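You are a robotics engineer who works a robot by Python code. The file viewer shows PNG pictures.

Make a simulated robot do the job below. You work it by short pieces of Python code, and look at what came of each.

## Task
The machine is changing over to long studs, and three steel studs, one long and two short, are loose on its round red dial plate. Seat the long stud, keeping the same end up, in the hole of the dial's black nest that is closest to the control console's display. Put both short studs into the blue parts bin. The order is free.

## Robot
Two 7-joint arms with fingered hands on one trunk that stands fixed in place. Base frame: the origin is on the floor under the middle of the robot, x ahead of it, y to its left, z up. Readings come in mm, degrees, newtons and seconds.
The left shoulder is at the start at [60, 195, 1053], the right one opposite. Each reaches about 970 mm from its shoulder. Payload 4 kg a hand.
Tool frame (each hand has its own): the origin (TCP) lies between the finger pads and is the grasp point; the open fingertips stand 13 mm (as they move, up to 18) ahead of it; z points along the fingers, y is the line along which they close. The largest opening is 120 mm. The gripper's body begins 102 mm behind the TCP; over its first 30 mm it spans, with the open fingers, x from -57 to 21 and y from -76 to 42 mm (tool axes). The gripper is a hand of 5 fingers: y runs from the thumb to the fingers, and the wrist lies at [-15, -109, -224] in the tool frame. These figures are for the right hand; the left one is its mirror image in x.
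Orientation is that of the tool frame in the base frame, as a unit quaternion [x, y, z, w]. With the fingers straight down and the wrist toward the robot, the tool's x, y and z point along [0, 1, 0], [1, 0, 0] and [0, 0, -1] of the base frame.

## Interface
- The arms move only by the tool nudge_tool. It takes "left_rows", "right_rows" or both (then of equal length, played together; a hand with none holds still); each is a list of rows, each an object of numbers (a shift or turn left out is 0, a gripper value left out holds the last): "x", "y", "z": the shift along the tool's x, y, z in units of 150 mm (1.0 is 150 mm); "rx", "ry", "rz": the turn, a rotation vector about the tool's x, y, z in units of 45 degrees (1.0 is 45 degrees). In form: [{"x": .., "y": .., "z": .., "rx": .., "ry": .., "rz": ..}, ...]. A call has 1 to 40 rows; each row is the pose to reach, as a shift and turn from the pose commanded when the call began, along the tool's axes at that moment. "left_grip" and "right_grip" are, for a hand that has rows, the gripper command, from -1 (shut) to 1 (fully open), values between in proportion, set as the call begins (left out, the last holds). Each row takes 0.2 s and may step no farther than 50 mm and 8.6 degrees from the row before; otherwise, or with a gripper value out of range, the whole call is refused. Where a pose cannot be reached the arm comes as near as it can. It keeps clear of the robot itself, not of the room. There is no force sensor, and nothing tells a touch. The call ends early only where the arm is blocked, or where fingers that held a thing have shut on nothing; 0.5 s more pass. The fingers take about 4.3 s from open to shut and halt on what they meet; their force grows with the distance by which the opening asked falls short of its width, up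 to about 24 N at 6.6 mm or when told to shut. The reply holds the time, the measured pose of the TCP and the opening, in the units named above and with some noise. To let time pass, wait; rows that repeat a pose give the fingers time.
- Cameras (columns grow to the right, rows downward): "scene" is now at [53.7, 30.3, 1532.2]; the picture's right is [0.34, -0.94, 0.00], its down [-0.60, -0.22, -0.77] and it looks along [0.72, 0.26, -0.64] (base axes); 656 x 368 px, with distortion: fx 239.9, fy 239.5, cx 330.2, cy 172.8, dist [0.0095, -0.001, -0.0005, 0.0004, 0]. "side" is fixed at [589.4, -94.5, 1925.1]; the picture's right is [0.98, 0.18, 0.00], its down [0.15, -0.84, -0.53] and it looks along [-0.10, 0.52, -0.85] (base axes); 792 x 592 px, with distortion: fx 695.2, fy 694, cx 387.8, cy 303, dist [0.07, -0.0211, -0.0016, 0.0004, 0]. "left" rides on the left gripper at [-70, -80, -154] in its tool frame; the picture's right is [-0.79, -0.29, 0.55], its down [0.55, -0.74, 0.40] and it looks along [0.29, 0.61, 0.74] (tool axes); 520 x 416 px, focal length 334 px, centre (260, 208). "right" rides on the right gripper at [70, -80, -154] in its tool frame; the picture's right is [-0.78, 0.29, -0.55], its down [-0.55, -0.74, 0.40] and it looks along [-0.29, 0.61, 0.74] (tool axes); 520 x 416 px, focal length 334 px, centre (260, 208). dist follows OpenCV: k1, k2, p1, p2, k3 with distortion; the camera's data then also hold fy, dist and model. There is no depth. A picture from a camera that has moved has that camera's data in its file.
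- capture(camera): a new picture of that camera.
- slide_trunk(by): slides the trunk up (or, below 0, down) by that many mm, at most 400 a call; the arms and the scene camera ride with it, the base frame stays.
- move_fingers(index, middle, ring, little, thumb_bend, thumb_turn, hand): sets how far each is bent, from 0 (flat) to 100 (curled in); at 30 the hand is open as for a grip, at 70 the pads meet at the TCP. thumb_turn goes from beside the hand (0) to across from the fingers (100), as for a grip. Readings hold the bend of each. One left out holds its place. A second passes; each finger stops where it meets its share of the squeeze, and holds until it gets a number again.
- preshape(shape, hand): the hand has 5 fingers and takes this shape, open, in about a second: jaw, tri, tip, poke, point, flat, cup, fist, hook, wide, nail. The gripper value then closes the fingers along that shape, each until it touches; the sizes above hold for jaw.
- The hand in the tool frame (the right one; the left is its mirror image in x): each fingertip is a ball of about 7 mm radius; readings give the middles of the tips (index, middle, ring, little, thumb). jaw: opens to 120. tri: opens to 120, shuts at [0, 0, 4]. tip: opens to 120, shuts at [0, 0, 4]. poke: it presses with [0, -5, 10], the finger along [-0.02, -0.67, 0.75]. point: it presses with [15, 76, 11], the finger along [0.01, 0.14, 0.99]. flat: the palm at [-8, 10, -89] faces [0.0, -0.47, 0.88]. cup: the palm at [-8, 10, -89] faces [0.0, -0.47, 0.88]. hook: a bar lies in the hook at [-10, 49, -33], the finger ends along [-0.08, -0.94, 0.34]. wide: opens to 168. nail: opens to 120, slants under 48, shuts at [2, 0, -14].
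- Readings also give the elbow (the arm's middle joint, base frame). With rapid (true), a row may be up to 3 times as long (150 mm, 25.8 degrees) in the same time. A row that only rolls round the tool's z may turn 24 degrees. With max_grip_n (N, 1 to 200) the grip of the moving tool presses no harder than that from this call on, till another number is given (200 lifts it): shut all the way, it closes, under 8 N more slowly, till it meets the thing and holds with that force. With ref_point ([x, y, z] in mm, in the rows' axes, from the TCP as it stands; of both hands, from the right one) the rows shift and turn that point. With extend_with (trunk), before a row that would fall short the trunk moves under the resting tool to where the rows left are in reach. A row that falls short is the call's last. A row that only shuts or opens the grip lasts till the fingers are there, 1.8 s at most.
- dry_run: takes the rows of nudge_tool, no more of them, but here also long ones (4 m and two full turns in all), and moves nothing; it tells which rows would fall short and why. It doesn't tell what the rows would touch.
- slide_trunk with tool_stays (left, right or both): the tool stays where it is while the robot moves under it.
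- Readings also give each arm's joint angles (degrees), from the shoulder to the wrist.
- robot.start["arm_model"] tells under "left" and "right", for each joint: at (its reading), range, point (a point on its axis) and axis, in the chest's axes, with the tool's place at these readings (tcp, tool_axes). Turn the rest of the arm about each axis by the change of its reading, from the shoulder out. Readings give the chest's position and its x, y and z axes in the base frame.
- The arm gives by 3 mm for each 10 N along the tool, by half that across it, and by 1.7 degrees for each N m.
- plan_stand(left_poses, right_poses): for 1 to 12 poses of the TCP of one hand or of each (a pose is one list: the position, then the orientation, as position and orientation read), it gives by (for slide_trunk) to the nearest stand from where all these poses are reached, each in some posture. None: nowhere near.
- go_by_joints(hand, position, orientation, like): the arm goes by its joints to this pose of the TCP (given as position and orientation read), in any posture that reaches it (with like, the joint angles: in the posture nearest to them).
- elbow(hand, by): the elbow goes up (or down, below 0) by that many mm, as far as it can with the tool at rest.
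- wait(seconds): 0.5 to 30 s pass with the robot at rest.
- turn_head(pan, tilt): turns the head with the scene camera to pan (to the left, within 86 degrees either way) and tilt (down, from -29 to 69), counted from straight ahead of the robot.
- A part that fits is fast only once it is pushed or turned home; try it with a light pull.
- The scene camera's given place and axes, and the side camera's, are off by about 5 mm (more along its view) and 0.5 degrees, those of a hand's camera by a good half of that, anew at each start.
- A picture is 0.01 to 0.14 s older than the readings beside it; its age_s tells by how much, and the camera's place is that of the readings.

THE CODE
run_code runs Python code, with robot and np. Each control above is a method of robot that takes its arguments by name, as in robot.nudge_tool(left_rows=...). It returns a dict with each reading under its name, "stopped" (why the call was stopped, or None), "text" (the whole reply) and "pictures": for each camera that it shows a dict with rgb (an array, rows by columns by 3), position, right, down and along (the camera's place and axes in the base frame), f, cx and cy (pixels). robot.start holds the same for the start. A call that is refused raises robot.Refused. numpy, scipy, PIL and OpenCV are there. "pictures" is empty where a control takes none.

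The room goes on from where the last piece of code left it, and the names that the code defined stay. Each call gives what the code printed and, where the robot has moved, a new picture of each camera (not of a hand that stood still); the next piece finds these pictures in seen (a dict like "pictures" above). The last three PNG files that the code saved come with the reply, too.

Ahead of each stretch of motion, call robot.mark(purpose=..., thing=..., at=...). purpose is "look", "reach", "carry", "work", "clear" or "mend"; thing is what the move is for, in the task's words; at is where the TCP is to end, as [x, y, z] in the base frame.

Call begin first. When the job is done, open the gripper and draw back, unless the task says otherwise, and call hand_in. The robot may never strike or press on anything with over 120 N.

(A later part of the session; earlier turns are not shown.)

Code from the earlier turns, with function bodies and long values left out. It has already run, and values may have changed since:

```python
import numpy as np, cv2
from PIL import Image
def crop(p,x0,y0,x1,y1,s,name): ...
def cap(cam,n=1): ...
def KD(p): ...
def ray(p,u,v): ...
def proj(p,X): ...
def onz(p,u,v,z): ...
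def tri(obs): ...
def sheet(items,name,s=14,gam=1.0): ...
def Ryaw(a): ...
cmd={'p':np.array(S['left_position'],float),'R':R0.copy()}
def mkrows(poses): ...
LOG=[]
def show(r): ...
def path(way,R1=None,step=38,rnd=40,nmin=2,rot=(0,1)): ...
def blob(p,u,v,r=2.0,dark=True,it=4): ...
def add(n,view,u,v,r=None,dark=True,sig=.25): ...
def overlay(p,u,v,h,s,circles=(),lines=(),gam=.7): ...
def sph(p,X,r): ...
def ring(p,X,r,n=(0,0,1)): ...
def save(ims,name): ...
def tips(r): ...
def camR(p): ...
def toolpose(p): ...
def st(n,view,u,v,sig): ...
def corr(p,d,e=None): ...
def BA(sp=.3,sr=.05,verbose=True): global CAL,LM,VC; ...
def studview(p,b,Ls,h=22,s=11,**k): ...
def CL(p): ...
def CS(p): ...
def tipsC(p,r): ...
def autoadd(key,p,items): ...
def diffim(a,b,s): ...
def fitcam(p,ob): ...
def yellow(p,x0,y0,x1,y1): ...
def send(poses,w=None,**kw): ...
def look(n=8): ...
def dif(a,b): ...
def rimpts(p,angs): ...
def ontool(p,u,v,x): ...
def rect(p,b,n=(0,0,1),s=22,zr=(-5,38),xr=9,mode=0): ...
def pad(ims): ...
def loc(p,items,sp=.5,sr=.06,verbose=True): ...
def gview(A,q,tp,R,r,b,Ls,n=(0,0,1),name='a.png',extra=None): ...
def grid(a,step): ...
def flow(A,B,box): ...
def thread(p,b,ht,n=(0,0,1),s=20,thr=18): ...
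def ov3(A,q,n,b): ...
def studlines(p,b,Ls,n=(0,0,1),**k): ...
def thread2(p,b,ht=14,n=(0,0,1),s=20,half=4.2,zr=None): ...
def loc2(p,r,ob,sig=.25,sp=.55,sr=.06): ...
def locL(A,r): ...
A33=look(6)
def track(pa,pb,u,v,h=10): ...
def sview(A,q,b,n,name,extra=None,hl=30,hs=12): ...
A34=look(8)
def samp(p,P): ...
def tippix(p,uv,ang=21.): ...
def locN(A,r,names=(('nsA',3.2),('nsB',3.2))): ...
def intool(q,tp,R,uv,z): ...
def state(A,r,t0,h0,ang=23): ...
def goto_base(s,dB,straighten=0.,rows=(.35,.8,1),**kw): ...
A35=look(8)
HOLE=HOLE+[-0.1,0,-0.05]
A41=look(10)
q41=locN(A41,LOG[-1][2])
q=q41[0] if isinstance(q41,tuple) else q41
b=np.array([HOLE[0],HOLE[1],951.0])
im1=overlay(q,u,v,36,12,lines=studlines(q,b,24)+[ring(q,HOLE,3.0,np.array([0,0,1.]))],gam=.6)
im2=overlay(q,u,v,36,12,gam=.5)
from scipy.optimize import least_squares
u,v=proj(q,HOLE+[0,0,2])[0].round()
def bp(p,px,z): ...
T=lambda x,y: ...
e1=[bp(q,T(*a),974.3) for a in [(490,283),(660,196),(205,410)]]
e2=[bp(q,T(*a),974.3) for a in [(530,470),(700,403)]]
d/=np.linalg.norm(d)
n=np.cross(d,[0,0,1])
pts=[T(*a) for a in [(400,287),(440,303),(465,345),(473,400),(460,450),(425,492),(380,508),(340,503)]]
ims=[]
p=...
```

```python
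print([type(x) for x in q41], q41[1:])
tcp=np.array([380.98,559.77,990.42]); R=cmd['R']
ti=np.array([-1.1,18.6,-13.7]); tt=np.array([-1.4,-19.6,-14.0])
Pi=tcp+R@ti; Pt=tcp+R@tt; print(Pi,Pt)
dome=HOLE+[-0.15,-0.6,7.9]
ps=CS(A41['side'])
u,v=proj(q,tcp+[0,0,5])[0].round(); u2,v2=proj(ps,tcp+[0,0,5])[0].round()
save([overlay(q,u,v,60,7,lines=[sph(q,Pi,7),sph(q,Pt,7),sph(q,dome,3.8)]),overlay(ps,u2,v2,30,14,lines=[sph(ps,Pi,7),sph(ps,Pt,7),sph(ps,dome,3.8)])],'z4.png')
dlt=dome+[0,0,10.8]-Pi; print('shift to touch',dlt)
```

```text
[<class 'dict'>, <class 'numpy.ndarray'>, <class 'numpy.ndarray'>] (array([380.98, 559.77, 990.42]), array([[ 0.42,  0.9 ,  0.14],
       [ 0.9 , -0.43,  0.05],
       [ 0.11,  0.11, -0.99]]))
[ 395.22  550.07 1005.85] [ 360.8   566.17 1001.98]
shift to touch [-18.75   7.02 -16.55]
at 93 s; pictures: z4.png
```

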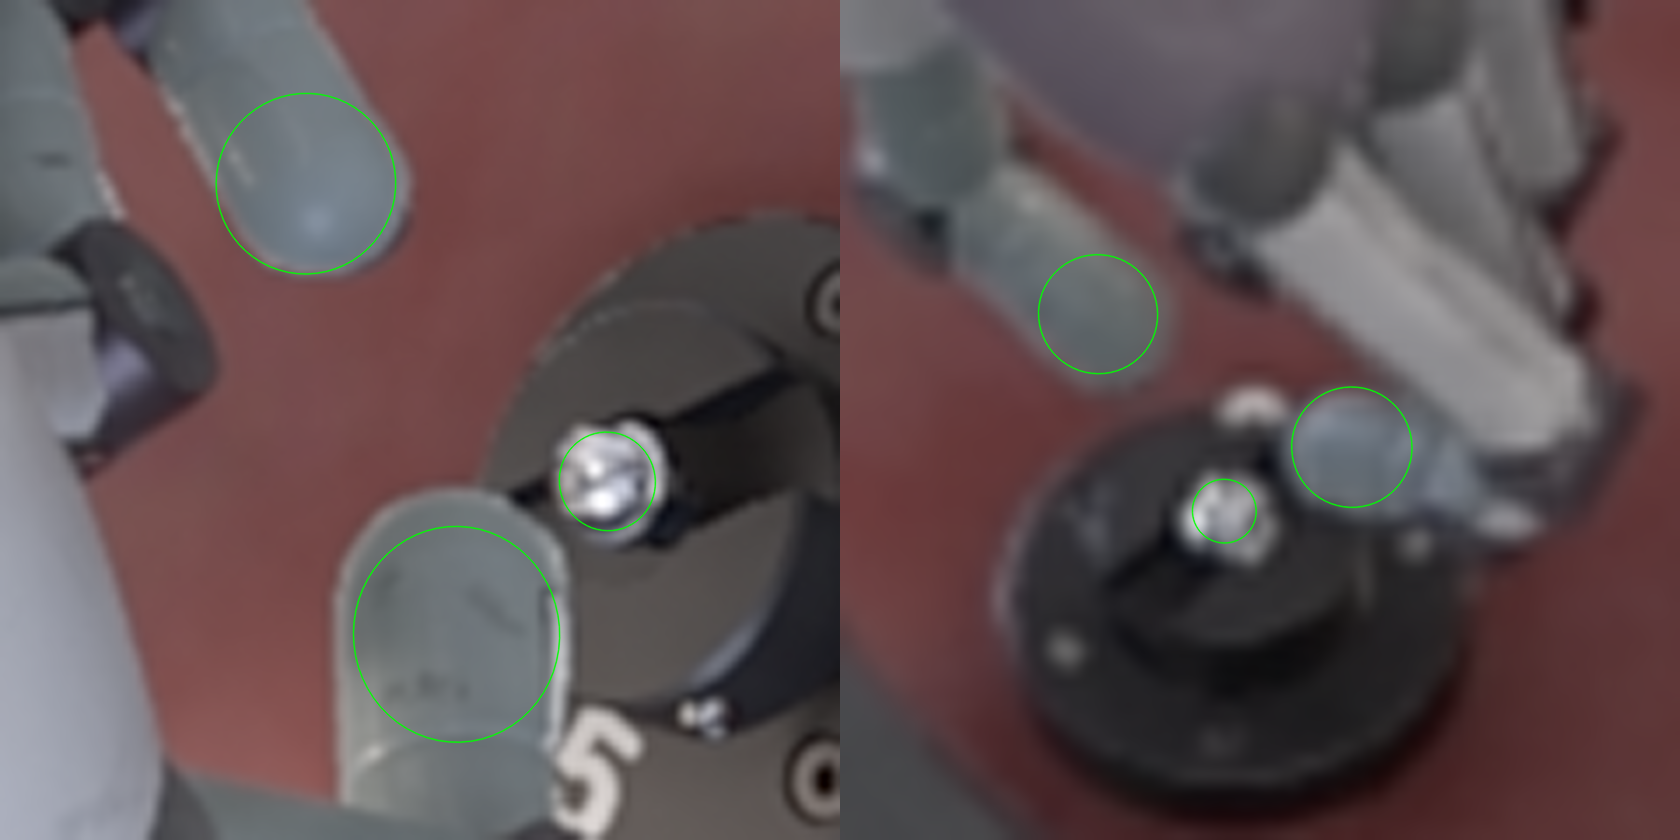

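```python
p0=cmd['p'].copy(); goal=p0+dlt+[0,0,-2.5]
robot.mark(purpose='work',thing='long stud',at=[float(x) for x in goal])
ps_=path([p0+[dlt[0],dlt[1],-5],goal],step=7,rnd=7)
print(len(ps_)); 
r42=send(ps_,max_grip_n=200); show(r42)
A42=look(8)
q42=locN(A42,r42); qq=q42[0]
Pi2=q42[1]+q42[2]@np.array(r42['left_fingertips'][0]); print('index tip',Pi2,'above dome',Pi2-dome)
ps=CS(A42['side'])
u,v=proj(qq,dome)[0].round(); u2,v2=proj(ps,dome)[0].round()
a=[overlay(qq,u,v,36,10,lines=[sph(qq,Pi2,7),sph(qq,dome,3.8),ring(qq,np.array([HOLE[0]-.14,HOLE[1]-.59,977.3]),5.16,np.array([0,0,1.]))],gam=.55),overlay(qq,u,v,36,10,gam=.55),overlay(ps,u2,v2,20,18,gam=.55)]
save(a,'z5.png')
```

```text
7
stopped None
time 95.2
left_position [361.4, 566.9, 973.3]
left_orientation [0.842, 0.534, 0.075, 0.019]
left_grip_width 21.6
left_bend [71.0, 93.0, 95.0, 96.0, 52.0, 100.0]
left_fingertips [[-0.9, 16.6, -14.1], [8.1, -7.3, -56.3], [24.1, -9.6, -65.5], [36.7, -10.8, -72.3], [-1.0, -17.8, -14.0]]
left_joint angles [20.9, 1.9, -35.8, 101.6, 40.4, 56.4, -108.2]
left_elbow [92.9, 346.1, 1373.1]
chest position [2.0, 0.5, 1053.8]
cmd [360.98 566.87 971.87] is [361.43 567.62 972.84] rot err [-0.18 -0.07 -0.08]
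[array([291.48, 229.77]), array([285.98, 293.36])]
prior [361.64 567.17 973.3 ] tcp [361.85 567.18 973.19] res [-0.01  0.09  0.01 -0.09] e [ 0.42 -0.45  0.34  0.   -0.    0.  ]
index tip [374.3  558.53 988.86] above dome [-2.18  1.43 10.36]
at 95 s; pictures: scene, left, side
```

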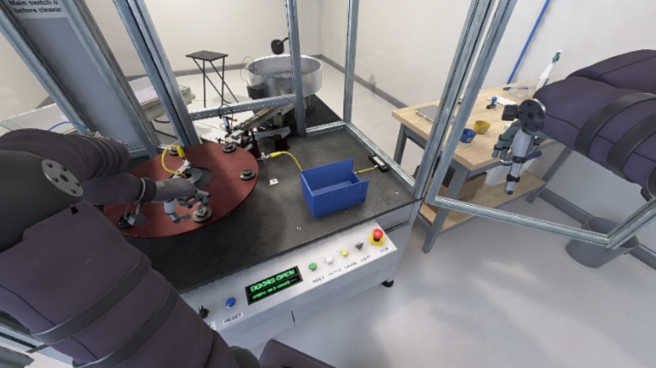

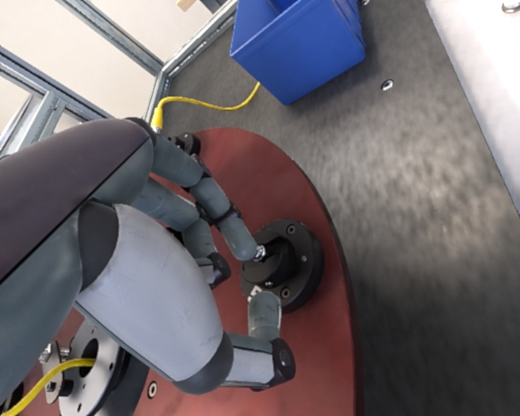

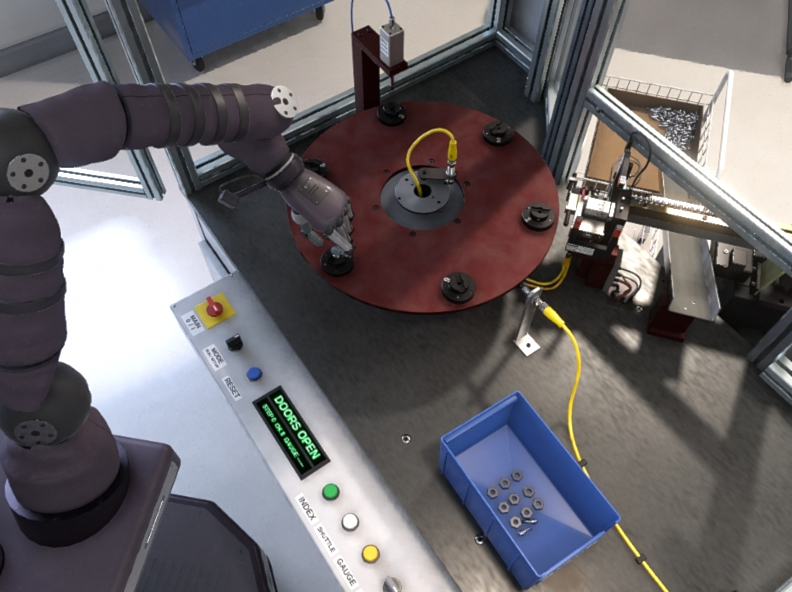

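```python
save(a,'z5.png')
print('tcp - cmd before',q41[1]-p0,'now',q42[1]-cmd['p'])
```

```text
tcp - cmd before [ 1.26 -0.08 -0.49] now [0.87 0.3  1.32]
at 95 s; pictures: none, as the robot has not moved
```

View /tmp/z5.png

```text
The path /tmp/z5.png does not exist. Please provide a valid path.
```

```python
import os; print(os.getcwd()); save(a[:2],'z6.png'); save(a[2:],'z7.png')
```

```text
/workdir/runs/start0
at 95 s; pictures: z6.png, z7.png
```

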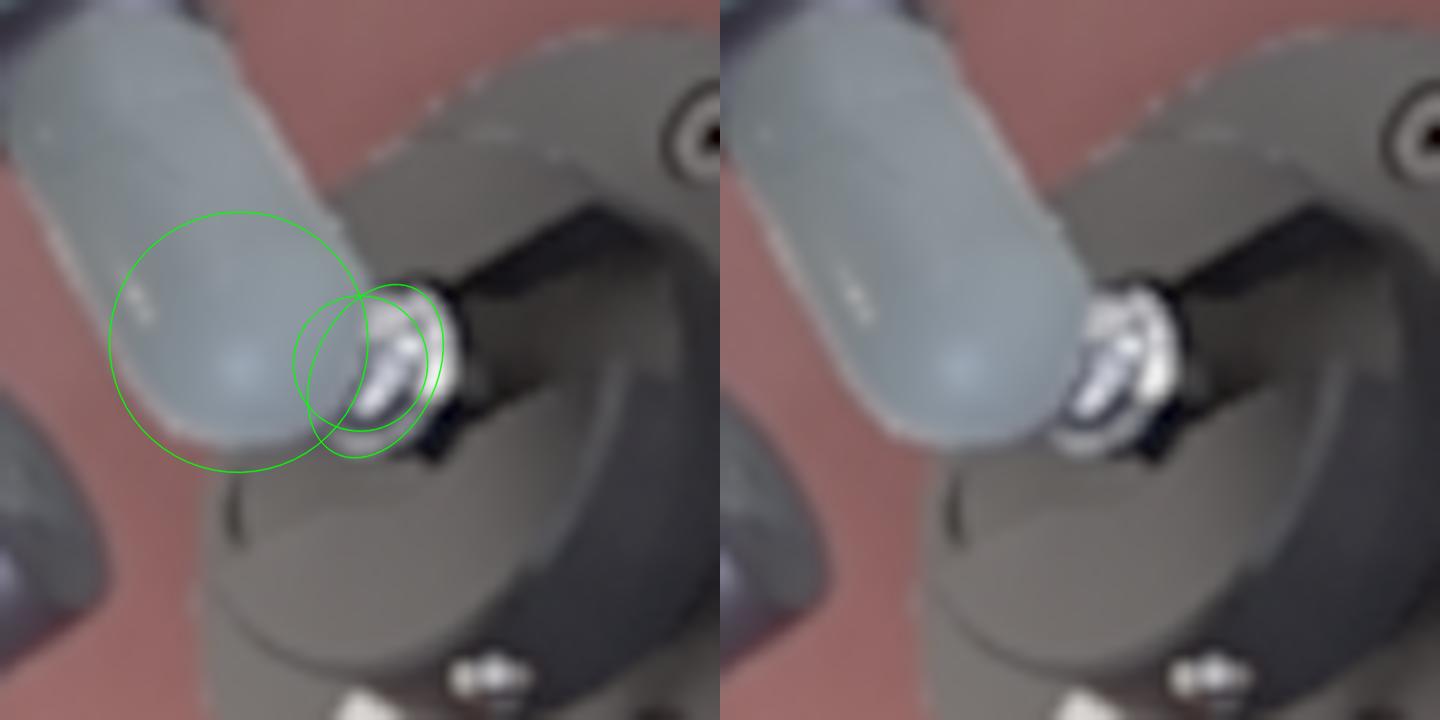

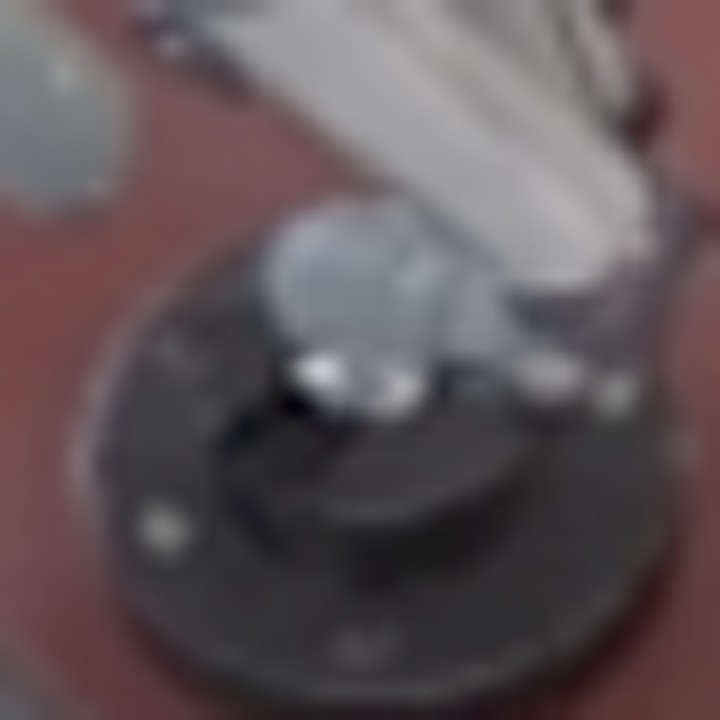

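```python
end=[300,450,1180]
robot.mark(purpose='clear',thing='long stud',at=end)
ps_=path([cmd['p']+[0,0,80],end],Ryaw(-10),step=28)
print(len(ps_)); print(robot.dry_run(left_rows=mkrows(ps_))['text'][:400])
r43=send(ps_,w=120); show(r43)
A43=look(10)
ps=CS(A43['side']); u2,v2=proj(ps,dome)[0].round()
save([overlay(ps,u2,v2,20,16,lines=studlines(ps,b,24),gam=.55),overlay(ps,u2,v2,20,16,gam=.55),overlay(ps,520,505,40,8,gam=.8)],'z8.png')
```

```text
13
every row is in reach
left fingertips at the last pose, as now bent (base frame): [[317.0, 447.0, 1193.0], [295.0, 460.0, 1235.0], [295.0, 476.0, 1245.0], [296.0, 489.0, 1252.0], [283.0, 453.0, 1193.0]]
stopped None
time 98.3
left_position [301.0, 450.7, 1180.6]
left_orientation [0.767, 0.641, 0.0, 0.001]
left_grip_width 119.4
left_bend [30.0, 93.0, 95.0, 96.0, 33.0, 97.0]
left_fingertips [[0.3, 66.9, 4.6], [8.1, -7.3, -56.3], [24.1, -9.6, -65.5], [36.7, -10.8, -72.3], [-0.3, -67.2, 0.6]]
left_joint angles [23.0, -31.1, -3.3, 108.1, 5.0, 65.3, -43.7]
left_elbow [-77.3, 252.7, 1372.1]
chest position [0.7, 1.0, 1052.6]
cmd [ 300.  450. 1180.] is [ 301.86  450.01 1181.29] rot err [ 0.05 -0.03 -0.26]
at 98 s; pictures: scene, left, side, z8.png
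```

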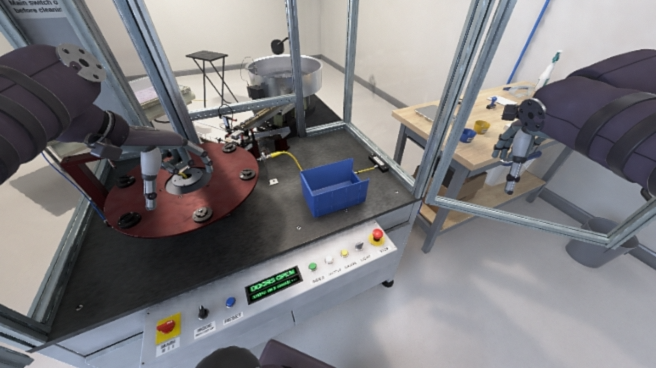

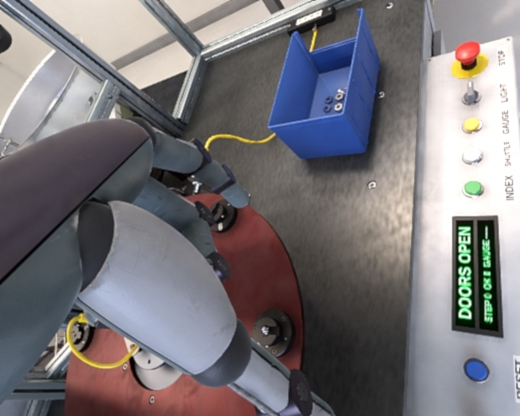

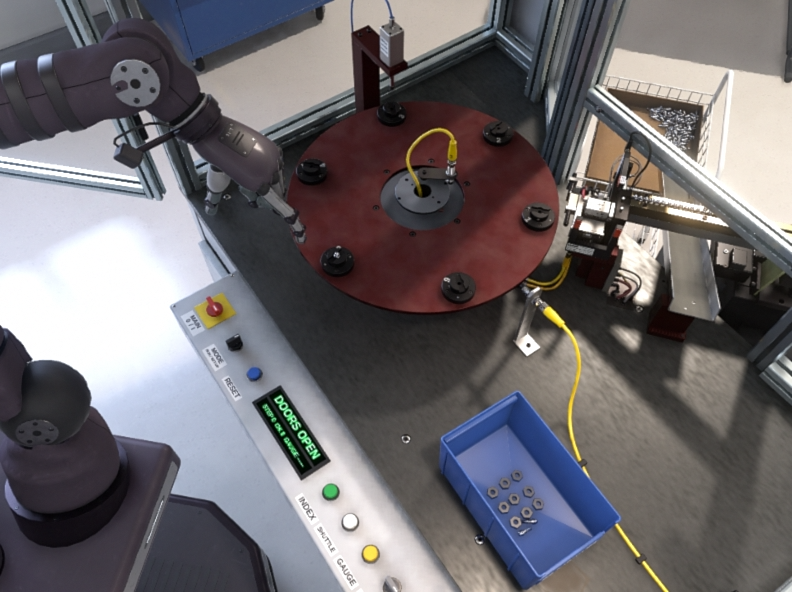

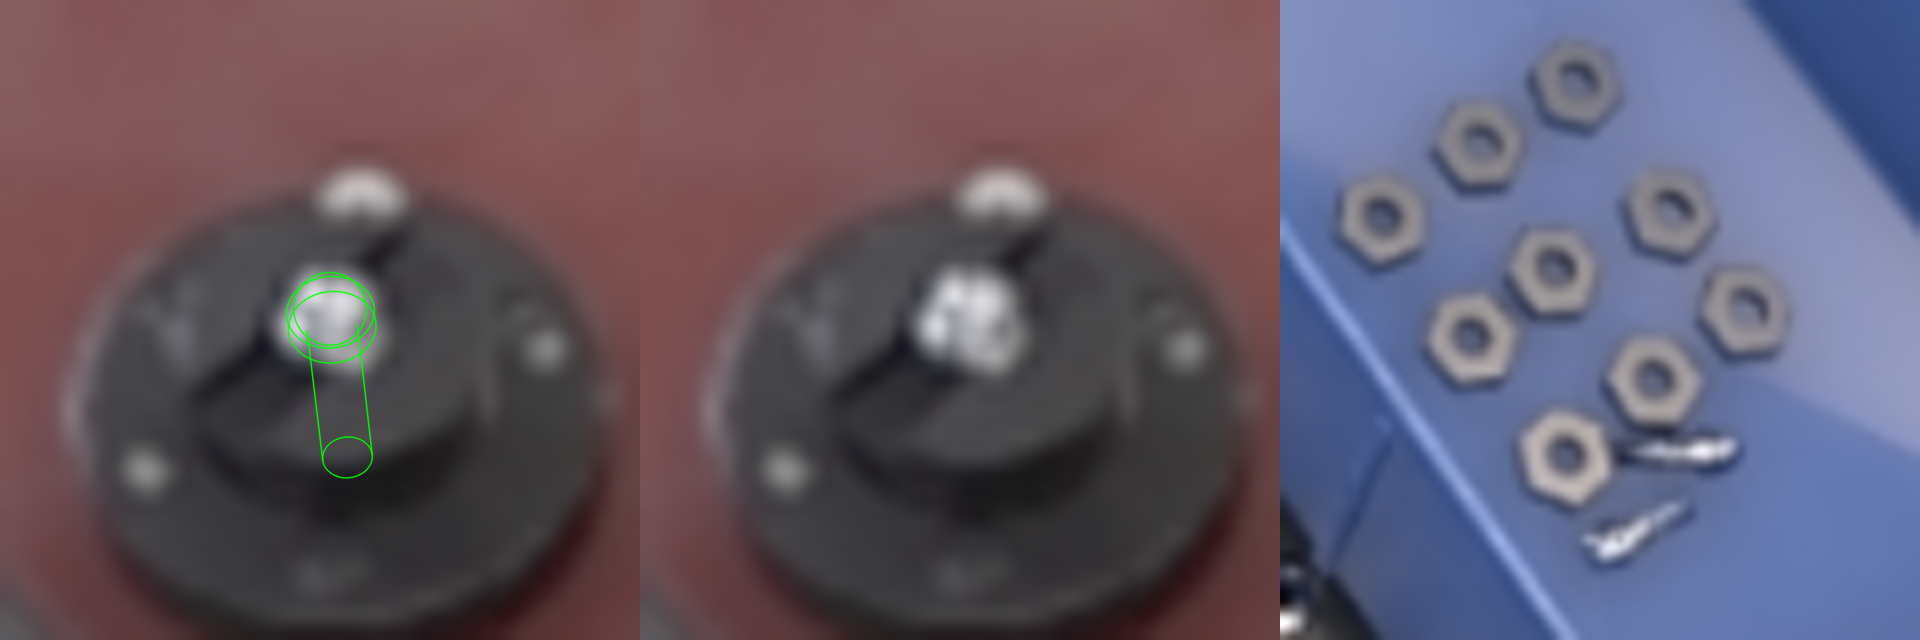

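Request:
hand_in()

```text
Handed in.
```

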